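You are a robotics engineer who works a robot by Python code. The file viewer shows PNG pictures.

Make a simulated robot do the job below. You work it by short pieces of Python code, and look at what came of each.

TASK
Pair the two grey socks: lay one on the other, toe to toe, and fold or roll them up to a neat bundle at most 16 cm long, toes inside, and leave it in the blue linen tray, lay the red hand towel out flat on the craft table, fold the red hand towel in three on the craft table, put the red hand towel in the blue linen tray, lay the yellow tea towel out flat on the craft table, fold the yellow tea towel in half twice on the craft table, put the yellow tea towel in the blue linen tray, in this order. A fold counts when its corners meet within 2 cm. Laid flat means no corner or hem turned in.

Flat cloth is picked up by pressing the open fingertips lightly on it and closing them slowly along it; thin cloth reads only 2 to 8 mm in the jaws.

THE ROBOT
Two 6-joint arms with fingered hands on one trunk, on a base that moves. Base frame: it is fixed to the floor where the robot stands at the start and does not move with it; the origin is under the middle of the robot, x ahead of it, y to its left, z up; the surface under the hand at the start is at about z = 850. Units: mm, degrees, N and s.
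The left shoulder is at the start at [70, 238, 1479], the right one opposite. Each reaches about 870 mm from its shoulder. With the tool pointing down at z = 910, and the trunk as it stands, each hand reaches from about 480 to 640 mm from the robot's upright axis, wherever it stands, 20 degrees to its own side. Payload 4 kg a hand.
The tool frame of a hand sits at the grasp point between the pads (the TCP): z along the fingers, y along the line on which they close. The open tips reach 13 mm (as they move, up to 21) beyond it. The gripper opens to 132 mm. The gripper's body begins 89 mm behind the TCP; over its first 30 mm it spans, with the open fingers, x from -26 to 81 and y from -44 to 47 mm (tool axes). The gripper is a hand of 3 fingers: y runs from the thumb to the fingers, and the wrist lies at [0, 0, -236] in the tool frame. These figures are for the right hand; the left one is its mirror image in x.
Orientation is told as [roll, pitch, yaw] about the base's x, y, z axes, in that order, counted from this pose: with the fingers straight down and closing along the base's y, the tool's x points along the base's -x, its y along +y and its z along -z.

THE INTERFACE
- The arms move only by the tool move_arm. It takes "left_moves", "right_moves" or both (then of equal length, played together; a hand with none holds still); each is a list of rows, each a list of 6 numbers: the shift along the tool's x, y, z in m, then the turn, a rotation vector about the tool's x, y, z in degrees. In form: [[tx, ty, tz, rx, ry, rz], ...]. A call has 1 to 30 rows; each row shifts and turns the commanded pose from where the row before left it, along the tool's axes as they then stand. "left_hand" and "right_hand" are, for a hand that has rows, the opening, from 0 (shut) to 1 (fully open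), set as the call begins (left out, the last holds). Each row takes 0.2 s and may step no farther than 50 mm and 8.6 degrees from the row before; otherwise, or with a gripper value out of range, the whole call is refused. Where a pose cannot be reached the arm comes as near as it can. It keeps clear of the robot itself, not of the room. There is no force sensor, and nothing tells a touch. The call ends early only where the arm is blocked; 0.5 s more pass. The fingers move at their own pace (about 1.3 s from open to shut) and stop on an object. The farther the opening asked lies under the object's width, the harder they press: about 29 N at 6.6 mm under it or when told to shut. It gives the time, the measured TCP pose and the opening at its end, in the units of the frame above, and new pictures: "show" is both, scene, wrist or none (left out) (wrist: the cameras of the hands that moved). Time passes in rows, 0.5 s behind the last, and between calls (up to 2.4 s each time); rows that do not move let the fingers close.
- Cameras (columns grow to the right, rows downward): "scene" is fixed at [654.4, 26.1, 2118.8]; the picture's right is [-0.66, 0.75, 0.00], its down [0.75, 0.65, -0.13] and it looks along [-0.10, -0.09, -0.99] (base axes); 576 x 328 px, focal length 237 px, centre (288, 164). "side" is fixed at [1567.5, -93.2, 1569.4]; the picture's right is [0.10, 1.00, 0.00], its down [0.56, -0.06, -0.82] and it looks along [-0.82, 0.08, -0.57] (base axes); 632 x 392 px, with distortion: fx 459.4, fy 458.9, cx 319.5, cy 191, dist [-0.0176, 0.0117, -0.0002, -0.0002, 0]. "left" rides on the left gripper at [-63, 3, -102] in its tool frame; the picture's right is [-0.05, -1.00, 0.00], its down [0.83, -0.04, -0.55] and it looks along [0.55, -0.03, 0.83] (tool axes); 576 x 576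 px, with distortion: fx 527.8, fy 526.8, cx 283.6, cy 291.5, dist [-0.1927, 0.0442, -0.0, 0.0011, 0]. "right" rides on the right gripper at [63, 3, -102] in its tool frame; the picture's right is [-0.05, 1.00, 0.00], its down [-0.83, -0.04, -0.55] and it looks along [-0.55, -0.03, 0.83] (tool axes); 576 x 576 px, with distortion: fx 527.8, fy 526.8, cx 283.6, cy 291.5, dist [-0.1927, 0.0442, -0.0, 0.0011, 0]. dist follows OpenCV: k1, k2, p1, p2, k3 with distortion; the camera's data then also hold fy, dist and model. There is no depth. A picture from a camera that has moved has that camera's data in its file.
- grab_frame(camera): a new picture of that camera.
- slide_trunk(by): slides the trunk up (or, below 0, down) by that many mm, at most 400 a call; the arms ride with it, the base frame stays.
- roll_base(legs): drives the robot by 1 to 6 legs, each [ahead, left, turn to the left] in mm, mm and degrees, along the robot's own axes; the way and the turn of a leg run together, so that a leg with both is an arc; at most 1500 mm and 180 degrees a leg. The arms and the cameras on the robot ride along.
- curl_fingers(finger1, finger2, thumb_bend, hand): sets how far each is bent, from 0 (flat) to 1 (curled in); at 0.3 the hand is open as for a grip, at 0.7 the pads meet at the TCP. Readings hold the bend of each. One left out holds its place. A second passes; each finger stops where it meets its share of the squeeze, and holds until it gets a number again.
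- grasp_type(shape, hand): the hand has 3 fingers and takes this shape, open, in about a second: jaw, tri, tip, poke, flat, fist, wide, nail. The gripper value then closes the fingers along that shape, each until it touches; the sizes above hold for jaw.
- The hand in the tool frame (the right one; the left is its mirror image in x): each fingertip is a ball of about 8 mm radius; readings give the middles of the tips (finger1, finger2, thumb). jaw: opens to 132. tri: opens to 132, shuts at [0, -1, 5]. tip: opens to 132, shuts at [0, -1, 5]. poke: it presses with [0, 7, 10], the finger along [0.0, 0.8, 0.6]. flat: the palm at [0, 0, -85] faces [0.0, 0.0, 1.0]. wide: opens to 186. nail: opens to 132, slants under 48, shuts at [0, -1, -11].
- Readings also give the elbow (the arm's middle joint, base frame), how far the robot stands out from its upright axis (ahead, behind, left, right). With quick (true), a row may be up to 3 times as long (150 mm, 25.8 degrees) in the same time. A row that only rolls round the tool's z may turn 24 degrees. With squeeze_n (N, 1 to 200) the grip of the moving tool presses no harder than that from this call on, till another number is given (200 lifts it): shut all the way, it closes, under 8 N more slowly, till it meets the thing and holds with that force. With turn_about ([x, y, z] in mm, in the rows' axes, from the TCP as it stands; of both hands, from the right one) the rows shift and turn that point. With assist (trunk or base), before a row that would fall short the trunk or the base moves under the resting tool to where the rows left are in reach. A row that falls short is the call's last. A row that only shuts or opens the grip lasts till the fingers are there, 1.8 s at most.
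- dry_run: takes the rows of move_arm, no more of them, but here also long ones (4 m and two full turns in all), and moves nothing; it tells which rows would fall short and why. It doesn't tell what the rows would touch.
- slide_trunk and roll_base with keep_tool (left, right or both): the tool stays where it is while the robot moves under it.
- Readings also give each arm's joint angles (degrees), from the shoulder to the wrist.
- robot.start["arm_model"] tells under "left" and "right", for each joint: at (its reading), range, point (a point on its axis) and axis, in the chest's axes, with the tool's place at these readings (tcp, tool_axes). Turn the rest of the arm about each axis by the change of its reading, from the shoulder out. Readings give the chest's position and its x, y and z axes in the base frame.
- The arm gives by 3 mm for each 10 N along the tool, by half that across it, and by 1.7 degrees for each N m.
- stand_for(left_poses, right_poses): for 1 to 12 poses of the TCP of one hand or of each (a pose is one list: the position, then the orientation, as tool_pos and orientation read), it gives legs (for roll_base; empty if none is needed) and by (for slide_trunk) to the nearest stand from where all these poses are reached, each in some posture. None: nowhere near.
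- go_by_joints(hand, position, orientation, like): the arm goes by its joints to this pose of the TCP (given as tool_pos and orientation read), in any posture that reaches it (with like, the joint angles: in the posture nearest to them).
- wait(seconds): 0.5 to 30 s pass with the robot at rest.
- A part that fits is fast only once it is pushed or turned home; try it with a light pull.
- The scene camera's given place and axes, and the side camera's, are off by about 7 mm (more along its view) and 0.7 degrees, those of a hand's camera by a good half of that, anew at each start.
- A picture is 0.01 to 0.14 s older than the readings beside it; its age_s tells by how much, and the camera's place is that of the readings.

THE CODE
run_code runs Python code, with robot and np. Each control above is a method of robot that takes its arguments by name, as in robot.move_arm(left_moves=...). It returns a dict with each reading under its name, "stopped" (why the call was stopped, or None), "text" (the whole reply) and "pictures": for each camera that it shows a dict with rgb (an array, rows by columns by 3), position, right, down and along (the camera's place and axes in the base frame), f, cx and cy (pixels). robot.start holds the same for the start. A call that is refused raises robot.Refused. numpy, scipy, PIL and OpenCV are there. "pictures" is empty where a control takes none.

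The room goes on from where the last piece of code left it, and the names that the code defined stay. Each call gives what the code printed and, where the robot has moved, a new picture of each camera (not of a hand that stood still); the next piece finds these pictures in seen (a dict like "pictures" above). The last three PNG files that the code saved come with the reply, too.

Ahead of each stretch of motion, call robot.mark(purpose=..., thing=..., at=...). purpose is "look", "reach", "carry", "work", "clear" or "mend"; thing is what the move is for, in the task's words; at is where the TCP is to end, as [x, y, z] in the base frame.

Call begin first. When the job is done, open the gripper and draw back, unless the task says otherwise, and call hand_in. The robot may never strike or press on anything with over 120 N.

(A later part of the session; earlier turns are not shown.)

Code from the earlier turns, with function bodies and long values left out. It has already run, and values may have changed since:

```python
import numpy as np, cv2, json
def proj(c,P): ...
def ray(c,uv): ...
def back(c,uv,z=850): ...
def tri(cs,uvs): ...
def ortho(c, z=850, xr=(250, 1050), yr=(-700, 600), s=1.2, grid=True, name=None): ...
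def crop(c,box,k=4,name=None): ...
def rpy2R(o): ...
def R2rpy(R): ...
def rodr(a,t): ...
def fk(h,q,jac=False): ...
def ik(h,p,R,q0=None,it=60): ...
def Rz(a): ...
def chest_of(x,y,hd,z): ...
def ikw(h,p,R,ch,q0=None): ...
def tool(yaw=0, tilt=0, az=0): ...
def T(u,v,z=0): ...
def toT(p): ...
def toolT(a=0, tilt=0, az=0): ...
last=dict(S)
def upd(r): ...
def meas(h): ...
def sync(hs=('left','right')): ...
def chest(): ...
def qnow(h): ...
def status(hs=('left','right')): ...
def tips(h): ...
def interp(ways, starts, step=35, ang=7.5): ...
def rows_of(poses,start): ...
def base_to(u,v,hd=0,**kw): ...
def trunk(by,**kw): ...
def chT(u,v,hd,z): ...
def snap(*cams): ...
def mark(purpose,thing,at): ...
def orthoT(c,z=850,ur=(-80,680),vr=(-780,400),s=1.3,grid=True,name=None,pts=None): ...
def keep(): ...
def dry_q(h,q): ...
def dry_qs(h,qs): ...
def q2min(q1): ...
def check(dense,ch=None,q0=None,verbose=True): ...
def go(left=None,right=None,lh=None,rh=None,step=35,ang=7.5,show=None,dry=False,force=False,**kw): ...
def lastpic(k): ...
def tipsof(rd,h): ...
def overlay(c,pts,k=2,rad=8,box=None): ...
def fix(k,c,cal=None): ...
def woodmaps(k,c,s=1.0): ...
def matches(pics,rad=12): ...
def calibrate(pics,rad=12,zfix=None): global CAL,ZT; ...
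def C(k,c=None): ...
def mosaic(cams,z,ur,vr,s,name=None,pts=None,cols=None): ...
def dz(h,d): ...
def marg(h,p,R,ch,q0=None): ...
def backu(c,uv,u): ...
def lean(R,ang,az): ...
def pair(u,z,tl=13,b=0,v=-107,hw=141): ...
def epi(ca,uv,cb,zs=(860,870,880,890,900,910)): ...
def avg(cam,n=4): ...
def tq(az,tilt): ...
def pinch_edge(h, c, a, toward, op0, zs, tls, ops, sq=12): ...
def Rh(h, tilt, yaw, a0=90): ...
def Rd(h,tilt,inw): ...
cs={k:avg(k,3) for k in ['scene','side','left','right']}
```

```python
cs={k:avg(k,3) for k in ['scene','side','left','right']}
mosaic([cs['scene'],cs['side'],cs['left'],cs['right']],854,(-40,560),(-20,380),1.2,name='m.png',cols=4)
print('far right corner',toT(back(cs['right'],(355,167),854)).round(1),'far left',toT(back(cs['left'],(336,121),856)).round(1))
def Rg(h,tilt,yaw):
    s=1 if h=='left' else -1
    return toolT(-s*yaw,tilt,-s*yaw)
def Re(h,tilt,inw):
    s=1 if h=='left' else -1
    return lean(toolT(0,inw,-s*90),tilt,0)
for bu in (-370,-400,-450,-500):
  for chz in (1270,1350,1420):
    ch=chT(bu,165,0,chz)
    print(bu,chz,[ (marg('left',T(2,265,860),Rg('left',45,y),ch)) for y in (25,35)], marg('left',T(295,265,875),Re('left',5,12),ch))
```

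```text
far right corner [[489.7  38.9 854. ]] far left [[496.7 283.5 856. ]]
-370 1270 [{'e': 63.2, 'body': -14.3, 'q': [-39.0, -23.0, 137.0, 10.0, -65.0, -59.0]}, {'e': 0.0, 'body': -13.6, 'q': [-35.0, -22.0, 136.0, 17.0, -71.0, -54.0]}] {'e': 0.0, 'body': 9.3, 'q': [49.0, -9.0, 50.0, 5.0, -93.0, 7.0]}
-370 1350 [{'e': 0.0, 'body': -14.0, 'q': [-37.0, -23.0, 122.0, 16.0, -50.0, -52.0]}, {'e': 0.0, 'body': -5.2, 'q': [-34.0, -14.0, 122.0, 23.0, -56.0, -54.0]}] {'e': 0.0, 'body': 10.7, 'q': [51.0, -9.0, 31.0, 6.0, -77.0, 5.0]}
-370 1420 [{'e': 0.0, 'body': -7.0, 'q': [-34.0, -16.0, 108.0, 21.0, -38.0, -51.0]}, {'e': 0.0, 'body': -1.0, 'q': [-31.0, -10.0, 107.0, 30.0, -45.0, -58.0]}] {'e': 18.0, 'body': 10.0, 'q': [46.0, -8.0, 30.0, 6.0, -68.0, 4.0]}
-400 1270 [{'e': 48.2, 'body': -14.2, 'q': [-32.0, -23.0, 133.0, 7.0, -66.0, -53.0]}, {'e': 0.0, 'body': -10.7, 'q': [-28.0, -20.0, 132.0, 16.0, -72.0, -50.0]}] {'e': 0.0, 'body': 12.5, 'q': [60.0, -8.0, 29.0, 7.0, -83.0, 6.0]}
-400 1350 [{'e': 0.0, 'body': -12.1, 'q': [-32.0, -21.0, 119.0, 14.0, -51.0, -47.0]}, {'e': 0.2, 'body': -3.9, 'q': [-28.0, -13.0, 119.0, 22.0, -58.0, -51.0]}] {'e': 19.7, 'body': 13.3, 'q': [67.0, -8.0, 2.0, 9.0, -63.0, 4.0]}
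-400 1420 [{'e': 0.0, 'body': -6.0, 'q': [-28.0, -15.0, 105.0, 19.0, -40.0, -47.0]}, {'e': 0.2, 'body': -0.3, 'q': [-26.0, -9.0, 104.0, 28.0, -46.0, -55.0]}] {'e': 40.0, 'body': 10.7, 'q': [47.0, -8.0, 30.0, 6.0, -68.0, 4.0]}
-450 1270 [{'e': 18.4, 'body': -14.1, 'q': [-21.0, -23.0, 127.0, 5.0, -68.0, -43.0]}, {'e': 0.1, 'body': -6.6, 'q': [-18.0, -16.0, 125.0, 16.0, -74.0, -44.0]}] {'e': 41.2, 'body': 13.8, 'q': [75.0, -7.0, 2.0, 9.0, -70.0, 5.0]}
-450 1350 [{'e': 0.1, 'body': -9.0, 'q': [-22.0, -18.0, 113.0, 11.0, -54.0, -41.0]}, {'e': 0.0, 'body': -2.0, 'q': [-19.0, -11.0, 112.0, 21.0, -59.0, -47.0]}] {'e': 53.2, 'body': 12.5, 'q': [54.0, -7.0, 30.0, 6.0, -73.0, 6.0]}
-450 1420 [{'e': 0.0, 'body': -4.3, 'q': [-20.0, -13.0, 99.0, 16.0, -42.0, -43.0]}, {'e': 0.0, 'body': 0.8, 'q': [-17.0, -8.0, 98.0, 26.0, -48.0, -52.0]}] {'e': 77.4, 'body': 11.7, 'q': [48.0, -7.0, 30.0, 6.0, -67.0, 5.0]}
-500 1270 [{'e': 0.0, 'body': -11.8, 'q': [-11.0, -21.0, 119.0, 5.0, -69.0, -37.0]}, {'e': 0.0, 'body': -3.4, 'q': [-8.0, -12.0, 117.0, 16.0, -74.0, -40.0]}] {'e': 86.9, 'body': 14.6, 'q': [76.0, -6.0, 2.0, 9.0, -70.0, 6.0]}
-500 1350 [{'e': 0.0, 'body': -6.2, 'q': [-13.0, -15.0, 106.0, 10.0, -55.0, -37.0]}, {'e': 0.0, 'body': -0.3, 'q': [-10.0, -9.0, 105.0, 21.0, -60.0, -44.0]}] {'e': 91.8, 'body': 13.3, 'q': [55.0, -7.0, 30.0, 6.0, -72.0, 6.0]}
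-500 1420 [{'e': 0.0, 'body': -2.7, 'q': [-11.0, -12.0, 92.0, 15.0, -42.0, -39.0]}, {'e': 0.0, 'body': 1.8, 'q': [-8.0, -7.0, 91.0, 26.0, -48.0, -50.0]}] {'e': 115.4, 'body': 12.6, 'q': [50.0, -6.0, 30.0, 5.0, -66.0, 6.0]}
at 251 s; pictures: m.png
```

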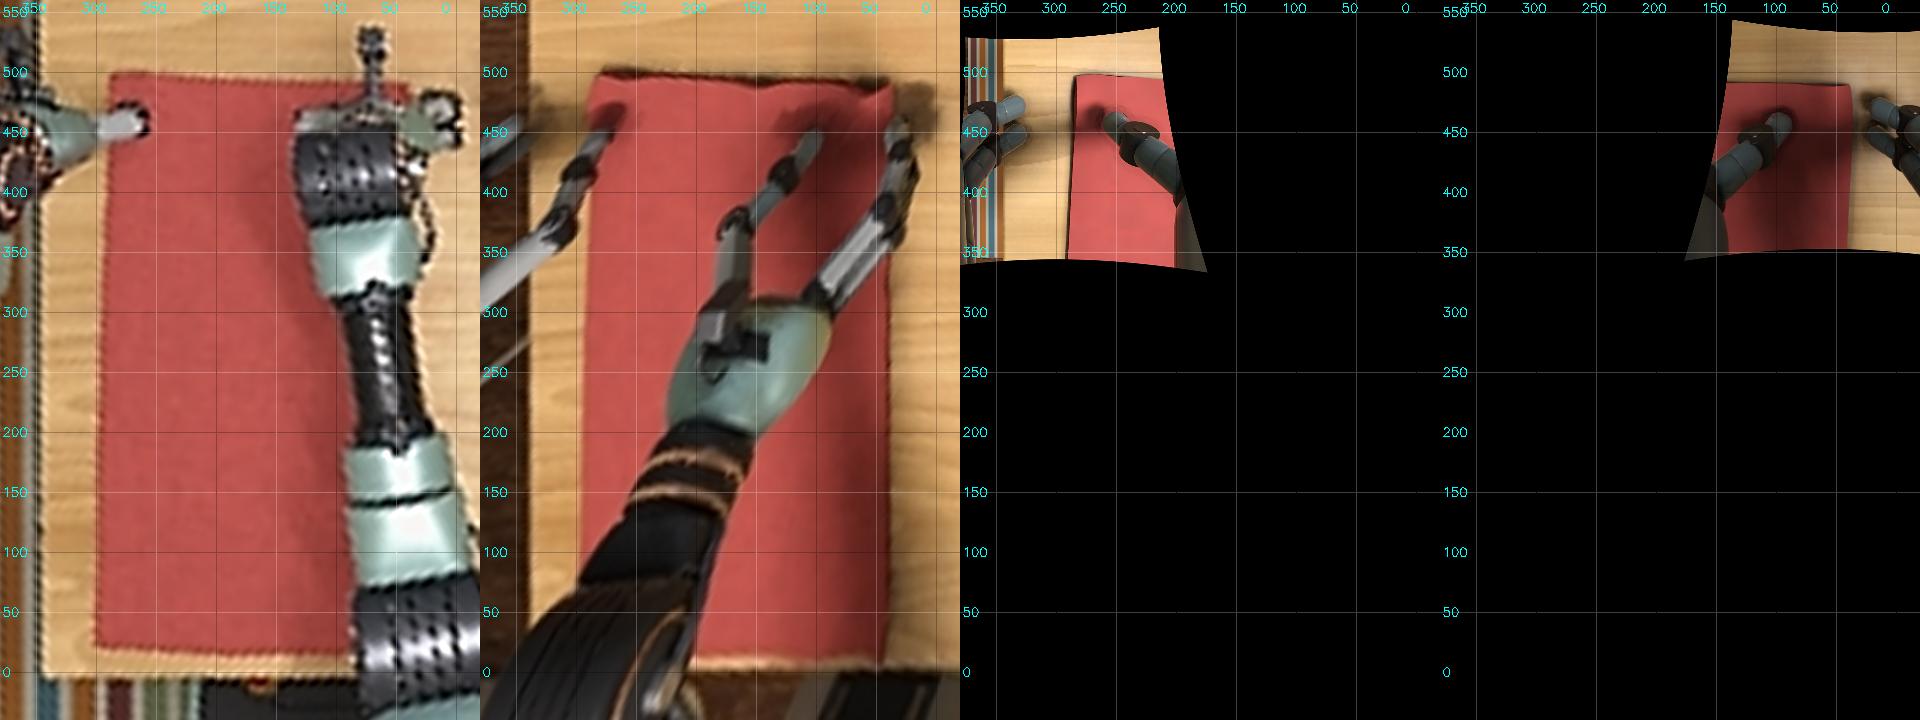

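```python
for bu in (-560,-600,-640,-680):
  for chz in (1270,1330):
    ch=chT(bu,165,0,chz)
    print(bu,chz,[ (marg('left',T(2,268,860),Rg('left',45,y),ch)) for y in (20,25,30)])
for u in (400,420,440):
  for chz in (1270,1220,1170):
    print(u,chz,marg('left',T(u,268,863),Re('left',0,3),chT(-268,165,0,chz)))
print(robot.start['text'][:3000])
```

```text
-560 1270 [{'e': 0.0, 'body': -9.7, 'q': [-1.0, -19.0, 109.0, 0.0, -66.0, -28.0]}, {'e': 0.0, 'body': -6.2, 'q': [-0.0, -15.0, 108.0, 6.0, -68.0, -31.0]}, {'e': 0.0, 'body': -2.9, 'q': [1.0, -12.0, 108.0, 12.0, -71.0, -34.0]}]
-560 1330 [{'e': 0.1, 'body': -6.4, 'q': [-3.0, -15.0, 100.0, 4.0, -56.0, -28.0]}, {'e': 0.1, 'body': -3.6, 'q': [-1.0, -13.0, 99.0, 10.0, -58.0, -32.0]}, {'e': 0.1, 'body': -0.9, 'q': [-0.0, -10.0, 98.0, 15.0, -60.0, -37.0]}]
-600 1270 [{'e': 0.1, 'body': -6.7, 'q': [6.0, -16.0, 101.0, 1.0, -65.0, -25.0]}, {'e': 0.0, 'body': -3.8, 'q': [7.0, -13.0, 100.0, 7.0, -67.0, -29.0]}, {'e': 0.0, 'body': -1.0, 'q': [8.0, -10.0, 99.0, 13.0, -69.0, -33.0]}]
-600 1330 [{'e': 0.0, 'body': -4.3, 'q': [5.0, -13.0, 92.0, 4.0, -55.0, -25.0]}, {'e': 0.0, 'body': -1.9, 'q': [6.0, -11.0, 91.0, 10.0, -57.0, -30.0]}, {'e': 0.0, 'body': 0.5, 'q': [7.0, -9.0, 90.0, 16.0, -59.0, -36.0]}]
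-640 1270 [{'e': 0.0, 'body': -4.3, 'q': [13.0, -14.0, 92.0, 2.0, -63.0, -22.0]}, {'e': 0.0, 'body': -1.8, 'q': [14.0, -11.0, 91.0, 8.0, -65.0, -27.0]}, {'e': 0.0, 'body': 0.6, 'q': [15.0, -9.0, 90.0, 14.0, -67.0, -32.0]}]
-640 1330 [{'e': 0.0, 'body': -2.5, 'q': [12.0, -12.0, 83.0, 5.0, -53.0, -23.0]}, {'e': 0.0, 'body': -0.4, 'q': [13.0, -10.0, 82.0, 11.0, -55.0, -29.0]}, {'e': 0.0, 'body': 1.7, 'q': [14.0, -8.0, 81.0, 17.0, -56.0, -35.0]}]
-680 1270 [{'e': 0.0, 'body': -1.7, 'q': [21.0, -12.0, 82.0, 4.0, -60.0, -21.0]}, {'e': 0.0, 'body': 0.7, 'q': [22.0, -10.0, 81.0, 10.0, -62.0, -26.0]}, {'e': 0.0, 'body': 3.1, 'q': [23.0, -7.0, 80.0, 15.0, -63.0, -32.0]}]
-680 1330 [{'e': 0.0, 'body': -0.5, 'q': [20.0, -10.0, 72.0, 6.0, -50.0, -22.0]}, {'e': 0.0, 'body': 1.7, 'q': [21.0, -8.0, 71.0, 12.0, -51.0, -29.0]}, {'e': 0.0, 'body': 3.8, 'q': [22.0, -7.0, 70.0, 18.0, -53.0, -35.0]}]
400 1270 {'e': 0.0, 'body': 9.3, 'q': [60.0, -12.0, 28.0, -3.0, -88.0, 10.0]}
400 1220 {'e': 0.1, 'body': 8.6, 'q': [59.0, -12.0, 39.0, -3.0, -98.0, 10.0]}
400 1170 {'e': 0.1, 'body': 8.4, 'q': [61.0, -13.0, 44.0, -3.0, -105.0, 10.0]}
420 1270 {'e': 14.5, 'body': 10.2, 'q': [74.0, -11.0, 2.0, -0.0, -75.0, 11.0]}
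420 1220 {'e': 0.4, 'body': 9.8, 'q': [74.0, -11.0, 11.0, -0.0, -84.0, 11.0]}
420 1170 {'e': 0.1, 'body': 9.3, 'q': [70.0, -12.0, 27.0, -1.0, -97.0, 11.0]}
440 1270 {'e': 33.0, 'body': 10.8, 'q': [74.0, -10.0, 2.0, -0.0, -75.0, 11.0]}
440 1220 {'e': 22.8, 'body': 10.5, 'q': [78.0, -11.0, 3.0, 1.0, -80.0, 11.0]}
440 1170 {'e': 17.3, 'body': 10.2, 'q': [79.0, -11.0, 9.0, 1.0, -88.0, 11.0]}
clock: 0.0
left_tool_pos: [489.0, 219.9, 1053.6]
left_orientation: [0.1, -0.1, 0.1]
left_opening: 131.8
left_shape: jaw
left_bend: [0.3, 0.3, 0.3]
left_fingertips: [[-11.7, 74.6, 5.2], [12.3, 74.3, 5.0], [-0.1, -75.1, 4.1]]
left_joint angles: [18.0, -2.3, 0.0, 95.8, -2.2, -114.2, 89.9]
left_elbow: [196.6, 224.7, 1185.7]
right_tool_pos: [576.0, -220.9, 1101.9]
right_orientation: [0.0, -0.1, 0.1]
right_opening: 131.9
right_shape: jaw
right_bend: [0.3, 0.3, 0.3]
right_fingertips: [[11.9, 74.2, 5.3], [-12.3, 74.7, 4.7], [-0.4, -74.0, 3.7]]
right_joint angles: [36.2, -2.8, 0.0, 76.5, -2.7, -113.1, -89.4]
right_elbow: [284.3, -222.0, 1238.9]
trunk travel left (down, up): [-925.0, 15.0]
robot x, y, heading: [-1.8, -2.4, 0.1]
stands out: [615.0, 251.0, 304.0, 307.0]
chest position: [-9.2, -6.2, 1481.9]
chest axes: [[1.0, 0.0003, 0.0065], [-0.0003, 1.0, 0.0036], [-0.0065, -0.0036, 1.0]]
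at 251 s; pictures: none, as the robot has not moved
```

```python
mark('reach','red hand towel',T(40,166,935))
go(left=[(T(445,292,925),Rz(-25)@Rd('left',25,8)),(T(415,272,935),Rg('left',45,30))],
   right=[(T(445,55,925),Rz(25)@Rd('right',25,8)),(T(415,72,935),Rg('right',45,30))],step=30,ang=8.3,lh=0.1,rh=0.1)
status()
base_to(-645,168,0); status()
print(last['left_bend'],last['left_fingertips'])
```

```text
left T [410.3 272.5 937.9] meas-cmd [-4.7 -0.5  2.9] rot err 0.1 open 11.5 q [ 26.  -8.  89.  13. -75. -28.]
right T [408.8  73.4 936.5] meas-cmd [-6.3  0.1  1.5] rot err 0.2 open 13.8 q [ 26.  -9.  89.  12. -75. -28.]
base T [-272.  173.] hd -0.1 chest z 1270.1 t 255.2
left T [ 41.  273.8 938.9] meas-cmd [0. 0. 0.] rot err 0.0 open 11.5 q [ 28.  -8.  86.  13. -74. -28.]
right T [ 41.   74.  936.2] meas-cmd [0. 0. 0.] rot err 0.0 open 13.8 q [ 28.  -9.  85.  13. -74. -28.]
base T [-639.  163.] hd 0.8 chest z 1267.0 t 258.1
[0.66, 0.66, 0.66] [[-12.4, 14.8, 5.4], [11.8, 15.1, 6.1], [0.2, -14.9, 4.5]]
at 258 s; pictures: scene, right, left, side
```

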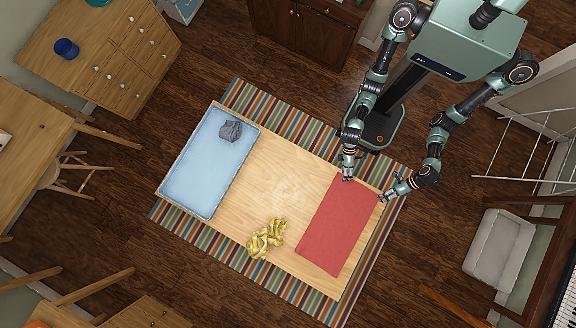

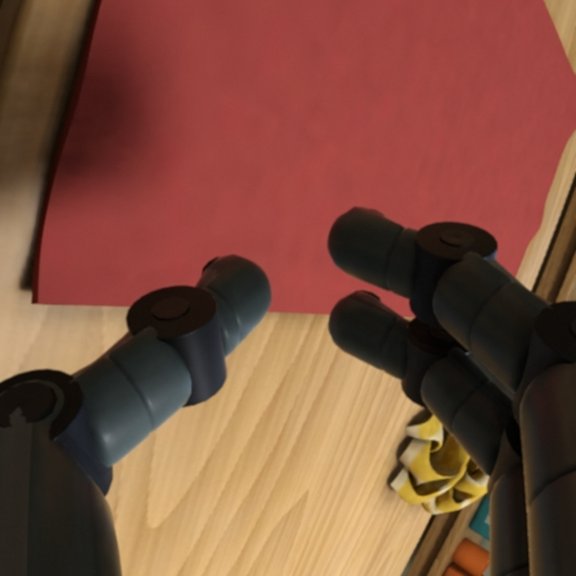

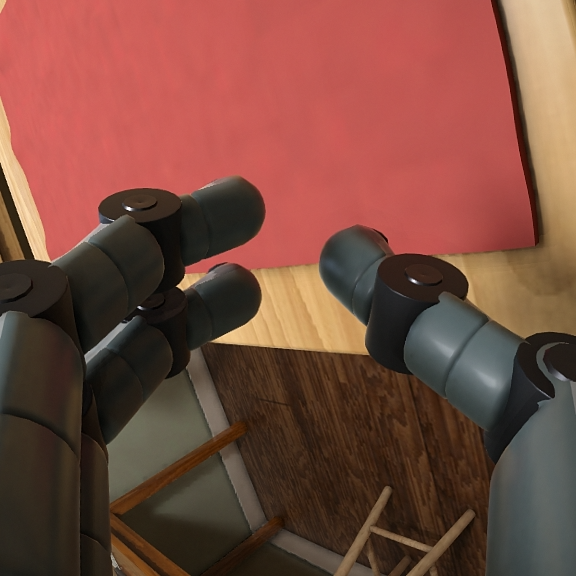

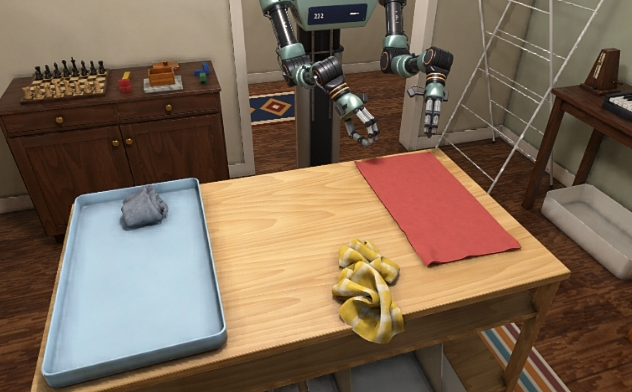

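```python
cs={k:avg(k,4) for k in ['scene','side','left','right']}
mosaic([cs['scene'],cs['side'],cs['left'],cs['right']],854,(-40,560),(-20,380),1.2,name='m.png',cols=4)
crop(cs['side'],(340,135,540,280),6,'s.png')
print('near right',toT(back(cs['right'],(38,303),854)).round(1),'near left',toT(back(cs['left'],(534,247),854)).round(1))
print(tri([cs['side'],cs['right']],[(355.5,161),(38,303)]))
print(robot.start.keys())
```

```text
near right [[ 21.3  39.8 854. ]] near left [[ 18.7 299.4 854. ]]
(array([378.91582129, 126.07477026, 860.3941779 ]), [1.9, 1.9])
dict_keys(['stopped', 'text', 'clock', 'left_tool_pos', 'left_orientation', 'left_opening', 'left_shape', 'left_bend', 'left_fingertips', 'left_joint angles', 'left_elbow', 'right_tool_pos', 'right_orientation', 'right_opening', 'right_shape', 'right_bend', 'right_fingertips', 'right_joint angles', 'right_elbow', 'trunk travel left (down, up)', 'robot x, y, heading', 'stands out', 'chest position', 'chest axes', 'pictures', 'arm_model'])
at 258 s; pictures: m.png, s.png
```

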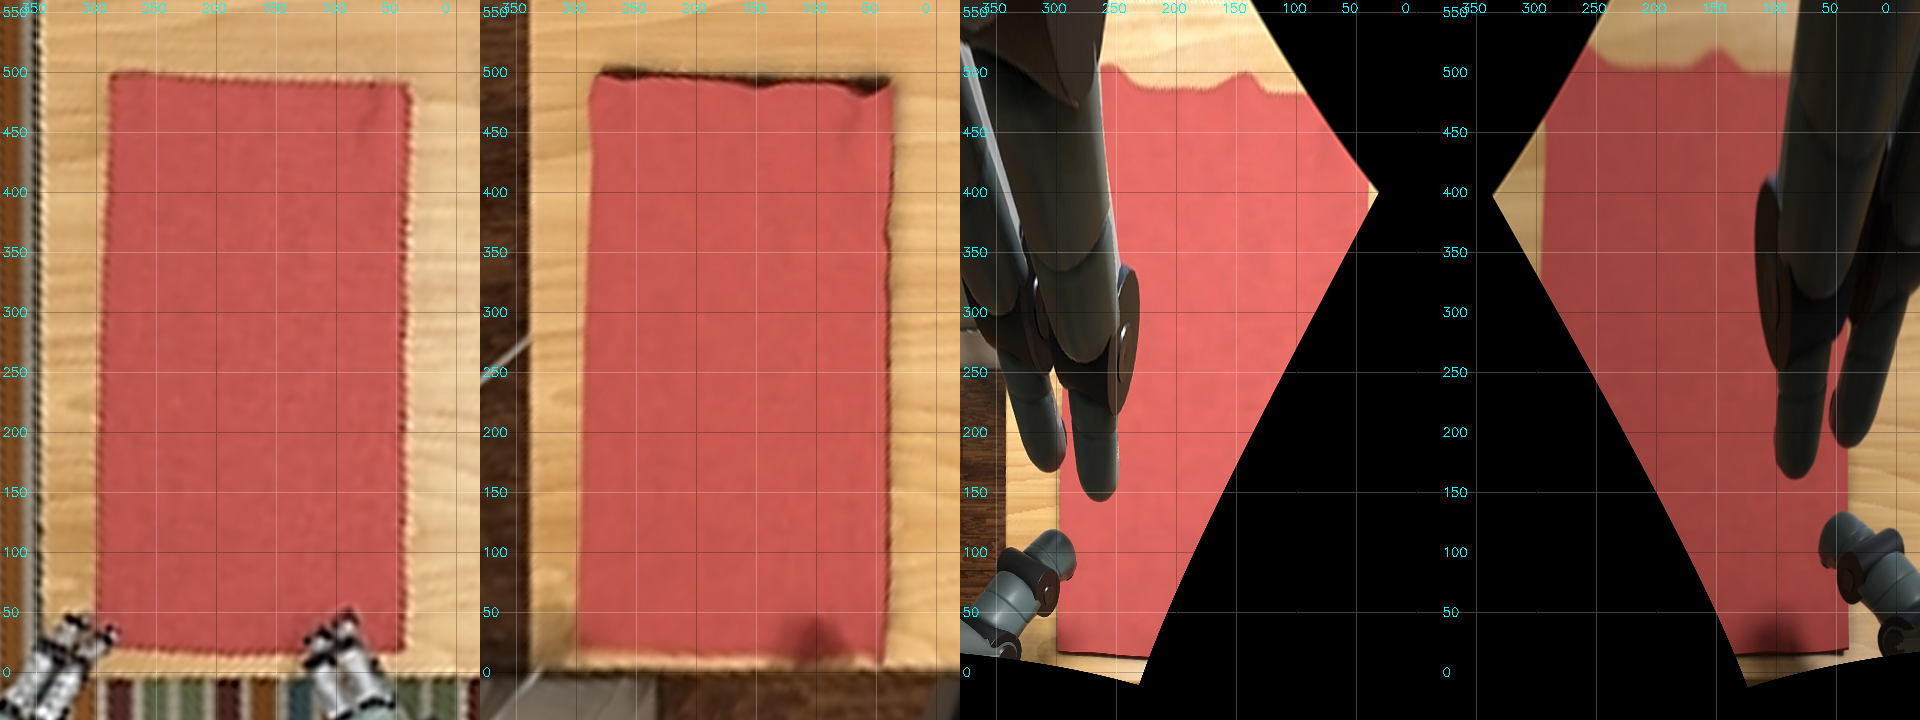

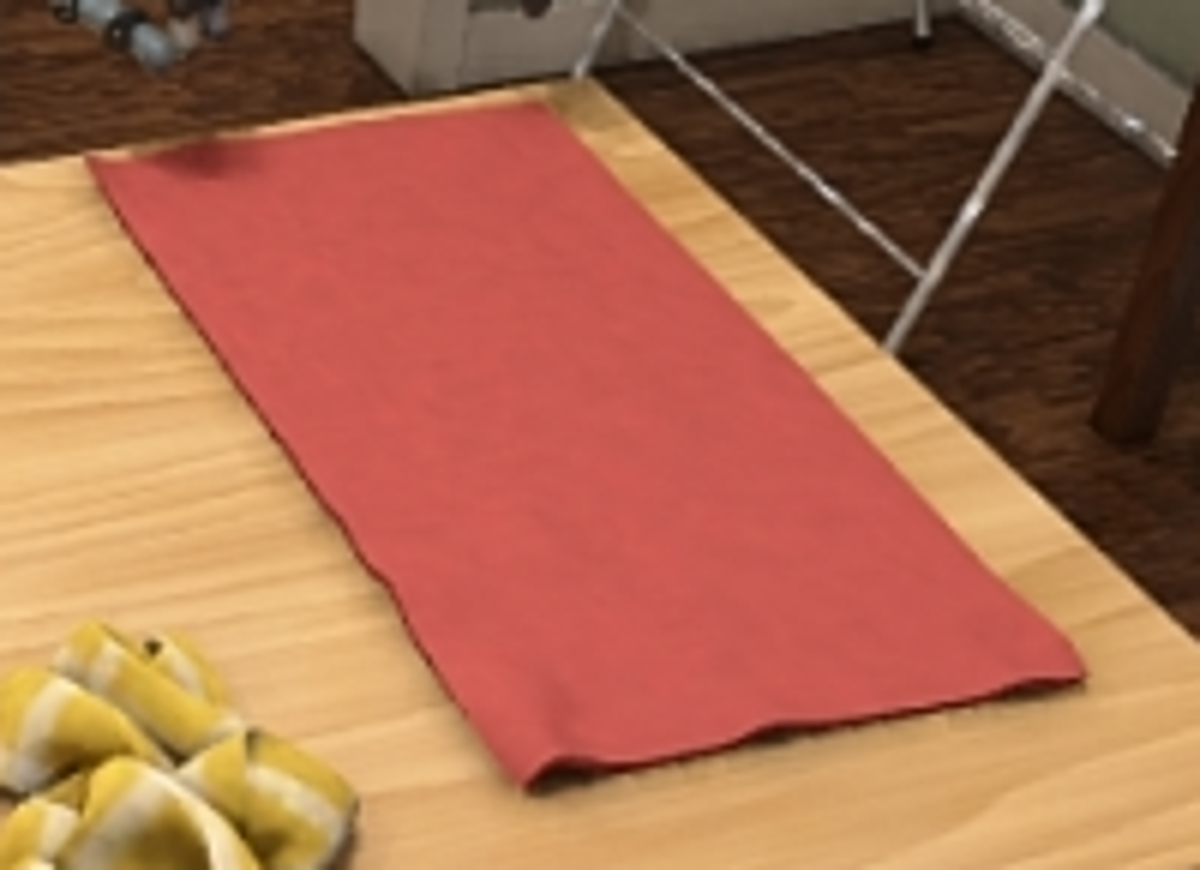

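```python
mark('reach','red hand towel',T(40,170,862))
for h in ('left','right'):
    upd(robot.curl_fingers(finger1=0.7,finger2=0.7,thumb_bend=0.15,hand=h))
    print(last[h+'_bend'],last[h+'_fingertips'],last[h+'_opening'],last[h+'_shape'])
    print(toT(tips(h)).round(1))
```

```text
[0.69, 0.7, 0.36] [[-12.0, 9.8, 6.2], [12.8, 7.4, 6.2], [0.0, -70.0, 4.7]] 64.9 fingers
[[ 47.1 258.5 939.7]
 [ 57.6 281.  938. ]
 [  2.9 296.9 884. ]]
[0.7, 0.7, 0.36] [[12.2, 7.5, 6.0], [-11.8, 8.7, 6.2], [0.4, -69.7, 4.0]] 64.0 fingers
[[ 46.   89.5 935.6]
 [ 59.1  69.3 936.3]
 [  3.8  50.8 882.4]]
at 262 s; pictures: scene, right, left, side
```

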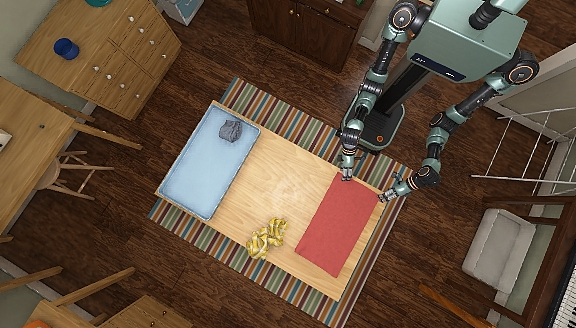

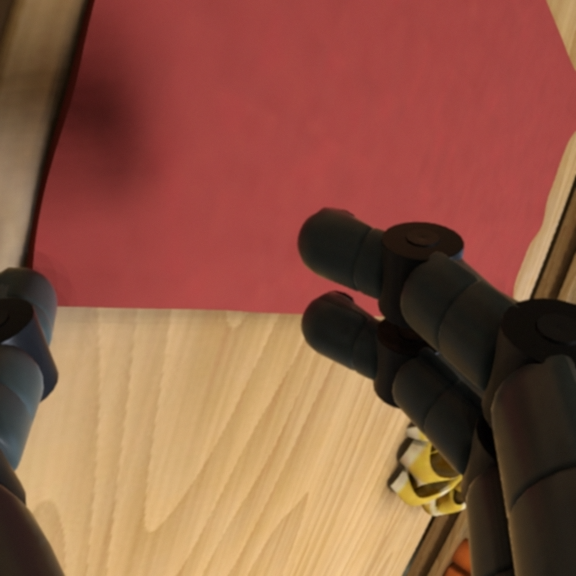

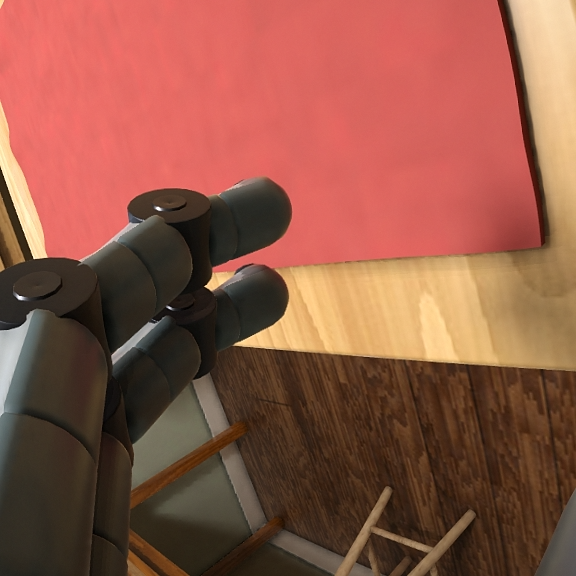

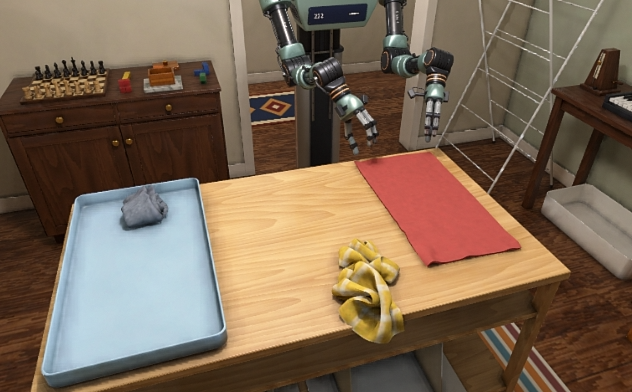

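```python
r=robot.grab_frame(camera='side'); print(r.keys()); print(r['text'][:600])
upd(robot.wait(seconds=0.5))
for h in ('left','right'):
    print(last[h+'_bend'],last[h+'_fingertips'],last[h+'_opening'],last[h+'_shape'])
    print(toT(tips(h)).round(1))
```

```text
dict_keys(['stopped', 'text', 'taken', 'pictures'])
taken
[0.69, 0.7, 0.24] [[-12.0, 9.8, 6.2], [12.8, 7.4, 6.2], [-0.4, -94.7, -6.5]] 90.2 fingers
[[ 46.6 258.3 939.8]
 [ 57.2 280.8 938.1]
 [-19.8 308.7 874.5]]
[0.7, 0.7, 0.34] [[12.2, 7.5, 6.0], [-11.8, 8.7, 6.2], [0.2, -77.3, 1.8]] 70.2 fingers
[[ 45.8  89.5 935.6]
 [ 58.9  69.3 936.3]
 [ -2.2  47.1 878.6]]
at 263 s; pictures: scene, right, side
```

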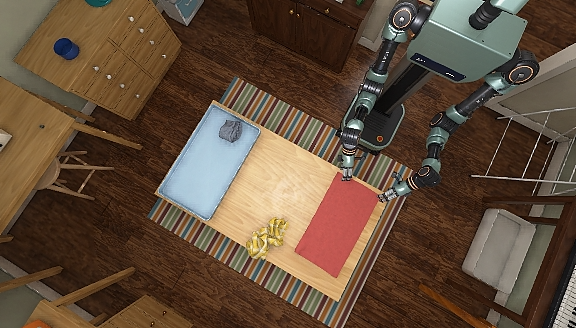

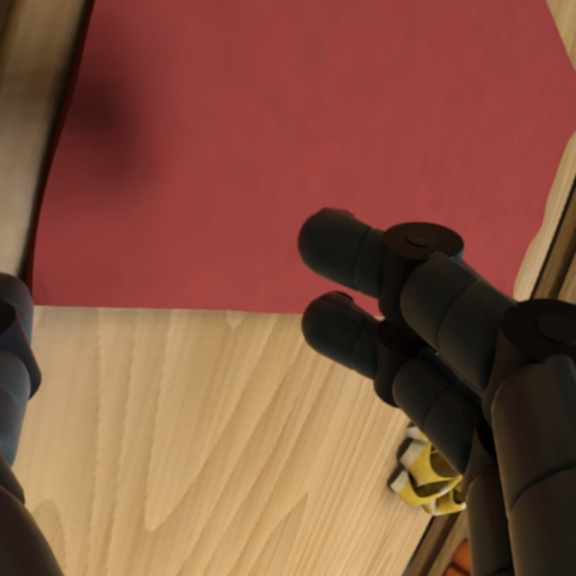

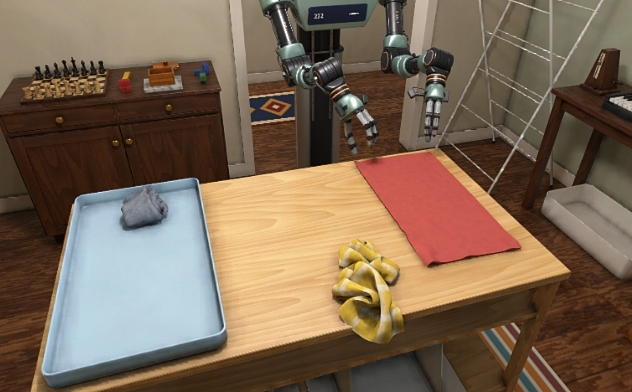

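```python
def fp(h,u,v,z,R,off=(0,8.3,6.1)): return (T(u,v,z)-R@np.array(off),R)
RL,RR=Rg('left',45,30),Rg('right',45,30)
mark('reach','red hand towel',fp('left',44,270,861,RL)[0])
go(left=[fp('left',42,270,900,RL),fp('left',44,270,868,RL)],right=[fp('right',38,71,900,RR),fp('right',42,69,868,RR)],step=12)
for h in ('left','right'): print(toT(tips(h)).round(1).tolist())
status()
go(left=[fp('left',44,270,860,RL)],right=[fp('right',42,69,860,RR)],step=4)
for h in ('left','right'): print(toT(tips(h)).round(1).tolist())
status()
```

```text
[[40.9, 258.9, 867.9], [51.9, 281.2, 866.1], [-24.9, 310.2, 802.7]]
[[39.0, 80.5, 866.4], [51.9, 60.3, 867.1], [-24.7, 29.2, 802.4]]
left T [ 37.2 275.  865.3] meas-cmd [ 2.   0.3 -1.1] rot err 0.4 open 90.2 q [ 25.  -7.  77.  17. -63. -32.]
right T [ 36.9  65.2 865.3] meas-cmd [ 3.4  2.  -1.1] rot err 0.3 open 89.4 q [ 24.  -7.  79.  16. -63. -31.]
base T [-639.  163.] hd 0.8 chest z 1267.0 t 264.7
[[39.3, 259.3, 861.5], [51.0, 280.6, 860.9], [-26.4, 310.9, 796.5]]
[[37.3, 79.8, 861.3], [50.1, 59.5, 862.0], [-26.6, 28.6, 797.3]]
left T [ 35.5 275.3 859. ] meas-cmd [0.3 0.3 0.6] rot err 0.3 open 90.5 q [ 24.  -7.  76.  17. -62. -33.]
right T [ 35.1  64.4 860.2] meas-cmd [1.8 0.9 1.8] rot err 0.2 open 89.5 q [ 23.  -7.  78.  16. -62. -31.]
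base T [-639.  163.] hd 0.8 chest z 1267.2 t 265.6
at 266 s; pictures: scene, right, left, side
```

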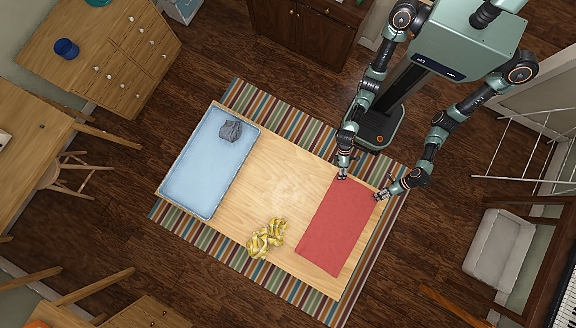

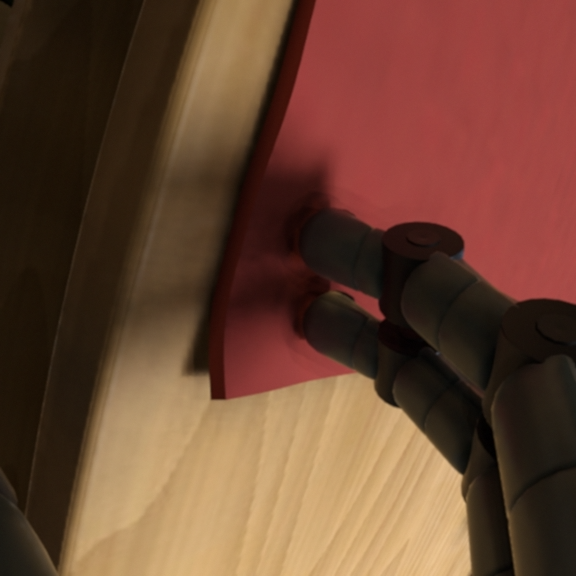

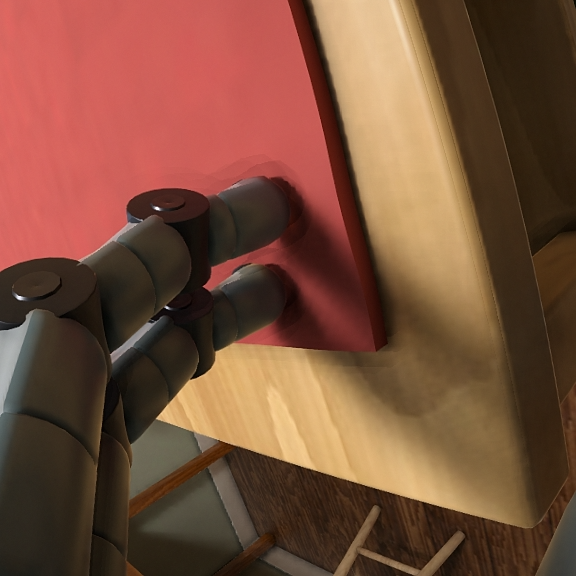

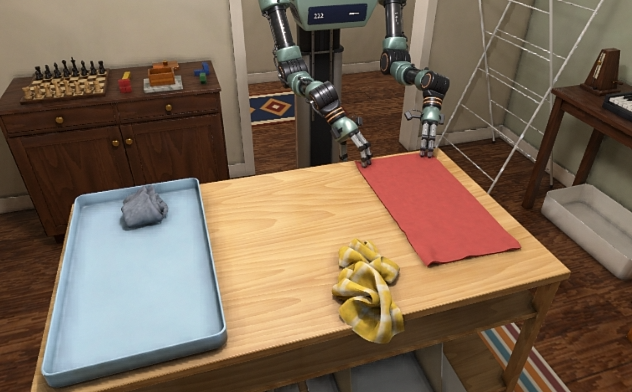

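```python
mark('reach','red hand towel',fp('left',0,270,860,RL)[0])
go(left=[fp('left',0,270,859.5,RL)],right=[fp('right',-1,69,860,RR)],step=11)
for h in ('left','right'): print(toT(tips(h)).round(1).tolist())
status()
cs={k:avg(k,2) for k in ['scene','side','left','right']}
mosaic([cs['scene'],cs['side']],854,(-60,560),(-20,380),1.0,name='m.png',cols=4)
```

```text
[[-2.6, 259.0, 861.5], [9.4, 279.8, 862.1], [-68.3, 310.7, 796.5]]
[[-5.5, 77.6, 862.1], [7.5, 57.7, 861.5], [-69.7, 26.6, 796.2]]
left T [ -6.4 275.1 859. ] meas-cmd [2.4 0.5 1.1] rot err 0.3 open 90.7 q [ 16.  -8.  88.  15. -66. -33.]
right T [ -8.1  62.5 859.1] meas-cmd [ 1.9 -1.   0.7] rot err 0.3 open 90.7 q [ 15.  -8.  89.  15. -66. -31.]
base T [-639.  163.] hd 0.8 chest z 1267.1 t 267.0
at 267 s; pictures: scene, right, left, side, m.png
```

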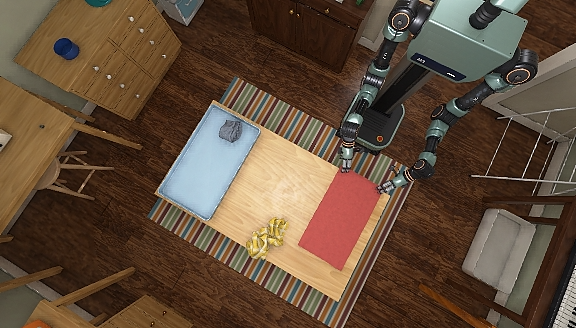

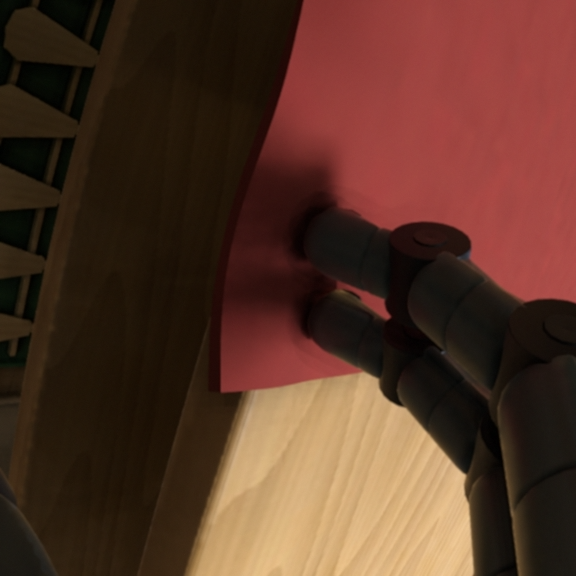

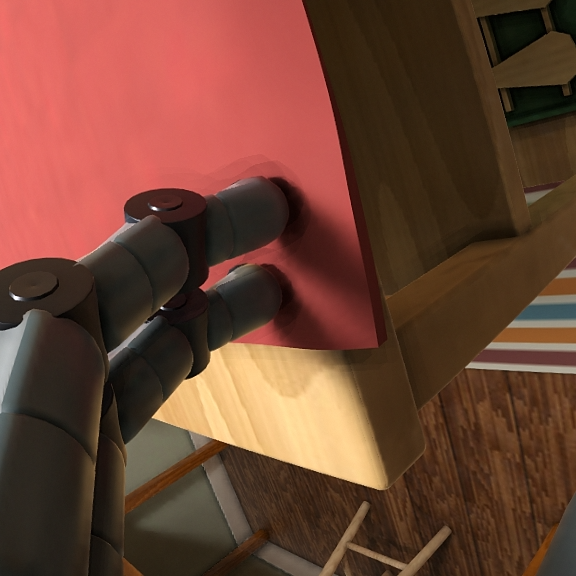

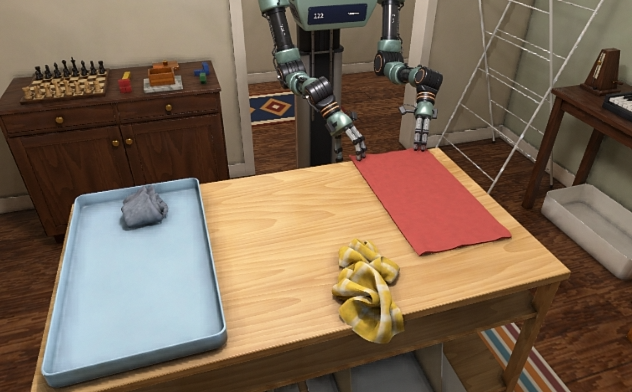

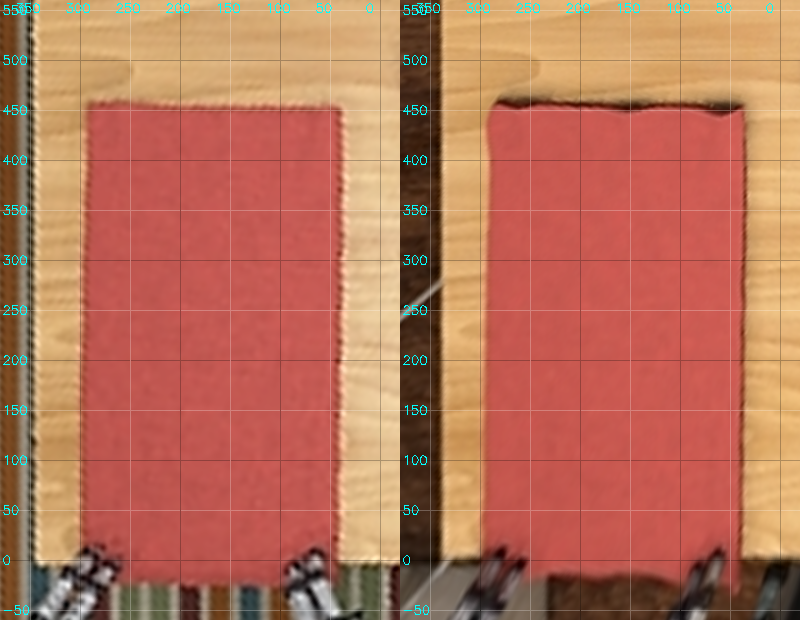

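```python
go(left=[fp('left',-5,270,859.5,RL)],right=[fp('right',-5,69,860,RR)],step=11,squeeze_n=14)
for h in ('left','right'):
    upd(robot.curl_fingers(thumb_bend=0.74,hand=h))
upd(robot.wait(seconds=1))
for h in ('left','right'):
    print(last[h+'_bend'],last[h+'_fingertips'],last[h+'_opening'],last[h+'_shape'])
    print(toT(tips(h)).round(1).tolist())
status()
```

```text
[0.68, 0.67, 0.72] [[-12.0, 10.5, 5.9], [11.4, 12.7, 6.3], [0.7, -5.4, 3.2]] 5.8 fingers
[[-8.2, 258.6, 861.0], [5.1, 277.9, 862.4], [-13.2, 276.2, 851.7]]
[0.69, 0.68, 0.7] [[12.2, 9.6, 6.0], [-11.4, 11.7, 5.6], [-1.0, -8.3, 4.4]] 7.0 fingers
[[-9.1, 78.8, 860.8], [3.8, 59.0, 862.6], [-14.3, 60.5, 849.2]]
left T [-12.3 274.8 857.8] meas-cmd [ 1.6  0.  -0.1] rot err 0.3 open 5.8 q [ 15.  -8.  89.  15. -66. -33.]
right T [-12.5  62.8 858.2] meas-cmd [ 1.5 -0.8 -0.2] rot err 0.4 open 7.0 q [ 15.  -8.  90.  15. -66. -31.]
base T [-639.  163.] hd 0.8 chest z 1267.1 t 271.0
at 271 s; pictures: scene, right, left, side
```

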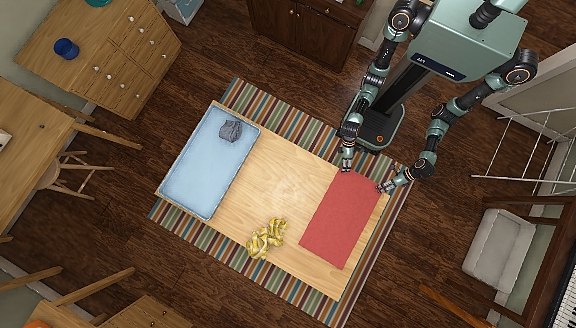

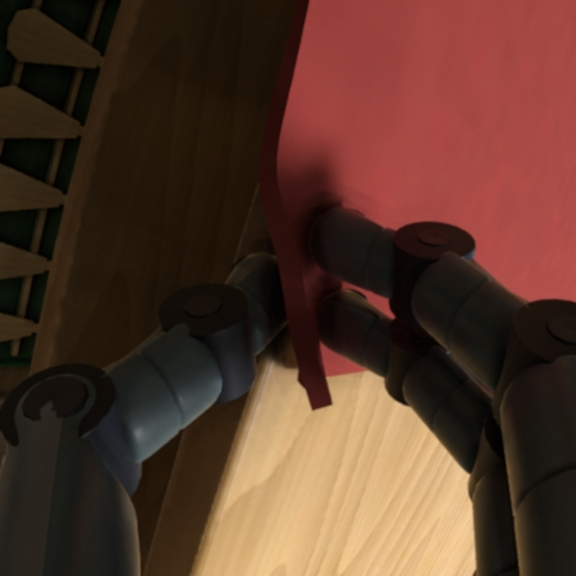

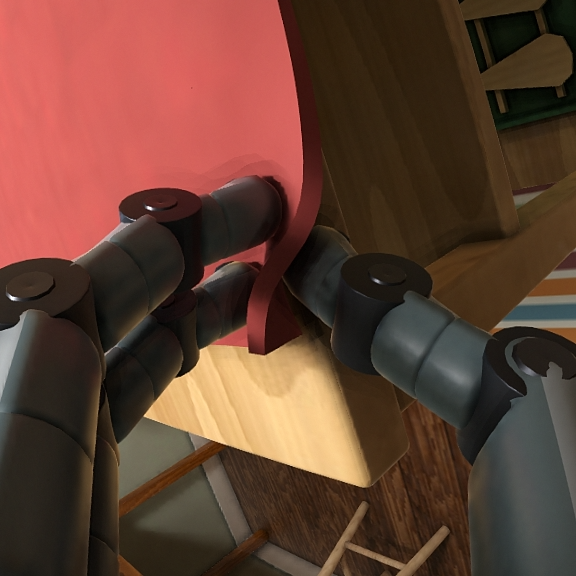

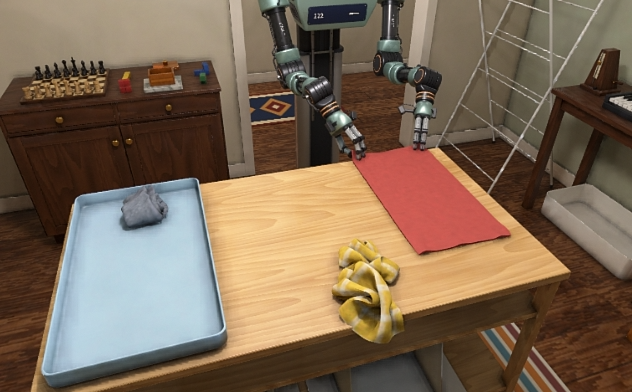

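```python
def Rm(h,tilt,inw,yaw):
    s=1 if h=='left' else -1
    return Rz(-s*yaw)@Re(h,tilt,inw)
mark('work','red hand towel',T(215,168,935))
go(left=[(T(-11,274,875),RL),(T(10,272,905),Rm('left',35,8,20)),(T(50,271,935),Rm('left',22,18,6))],
   right=[(T(-11,64,875),RR),(T(10,66,905),Rm('right',35,8,20)),(T(50,67,935),Rm('right',22,18,6))],step=14,lh=0,rh=0,squeeze_n=14)
status()
```

```text
left T [ 52.9 271.9 933. ] meas-cmd [ 2.6  1.5 -2. ] rot err 0.3 open 0.0 q [ 46.  -6.  62.  15. -88.  -4.]
right T [ 52.7  68.1 933.9] meas-cmd [ 2.4  1.6 -1.1] rot err 0.3 open 0.2 q [ 45.  -6.  64.  14. -88.  -3.]
base T [-639.  163.] hd 0.8 chest z 1267.9 t 273.3
at 273 s; pictures: scene, right, left, side
```

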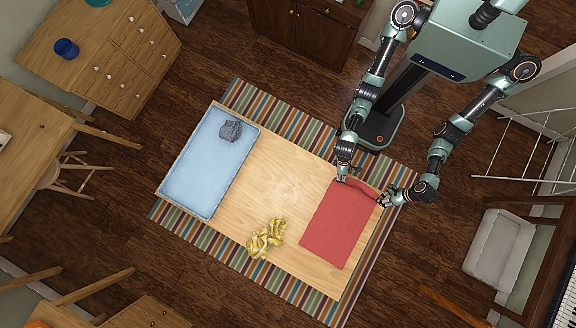

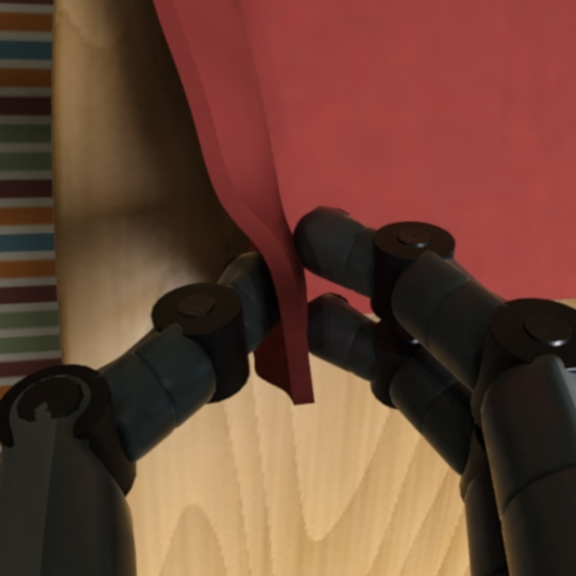

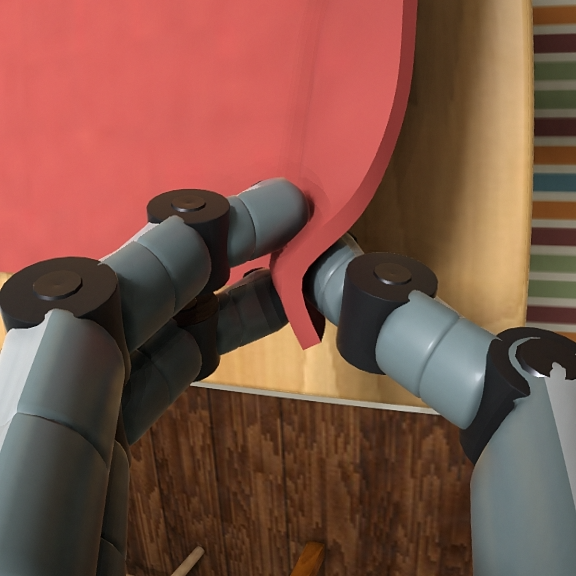

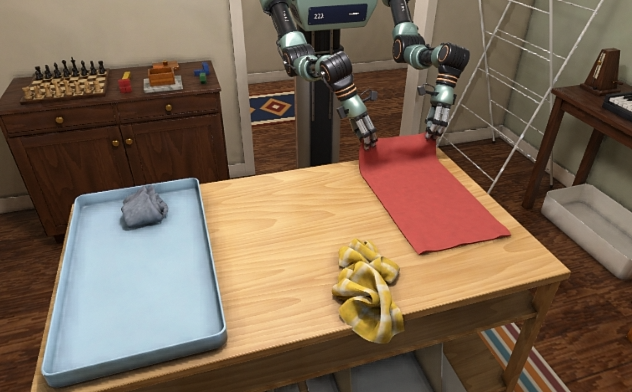

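```python
mark('work','red hand towel',T(205,168,935))
base_to(-489,166,0.3)
status()
base_to(-275,168,0,keep_tool='both'); status()
```

```text
left T [207.6 270.2 933.2] meas-cmd [0. 0. 0.] rot err 0.0 open 0.0 q [ 46.  -6.  62.  15. -88.  -4.]
right T [205.3  66.3 934.7] meas-cmd [0. 0. 0.] rot err 0.0 open 0.2 q [ 45.  -6.  64.  15. -88.  -3.]
base T [-482.  164.] hd 0.3 chest z 1267.8 t 275.4
left T [205.5 269.  934. ] meas-cmd [0. 0. 0.] rot err 0.0 open 0.0 q [  25.  -10.   96.   11. -102.   -3.]
right T [205.3  64.2 934.1] meas-cmd [0. 0. 0.] rot err 0.0 open 0.2 q [  25.  -10.   97.   11. -102.   -2.]
base T [-372.  171.] hd 0.0 chest z 1267.2 t 278.4
at 278 s; pictures: scene, right, left, side
```

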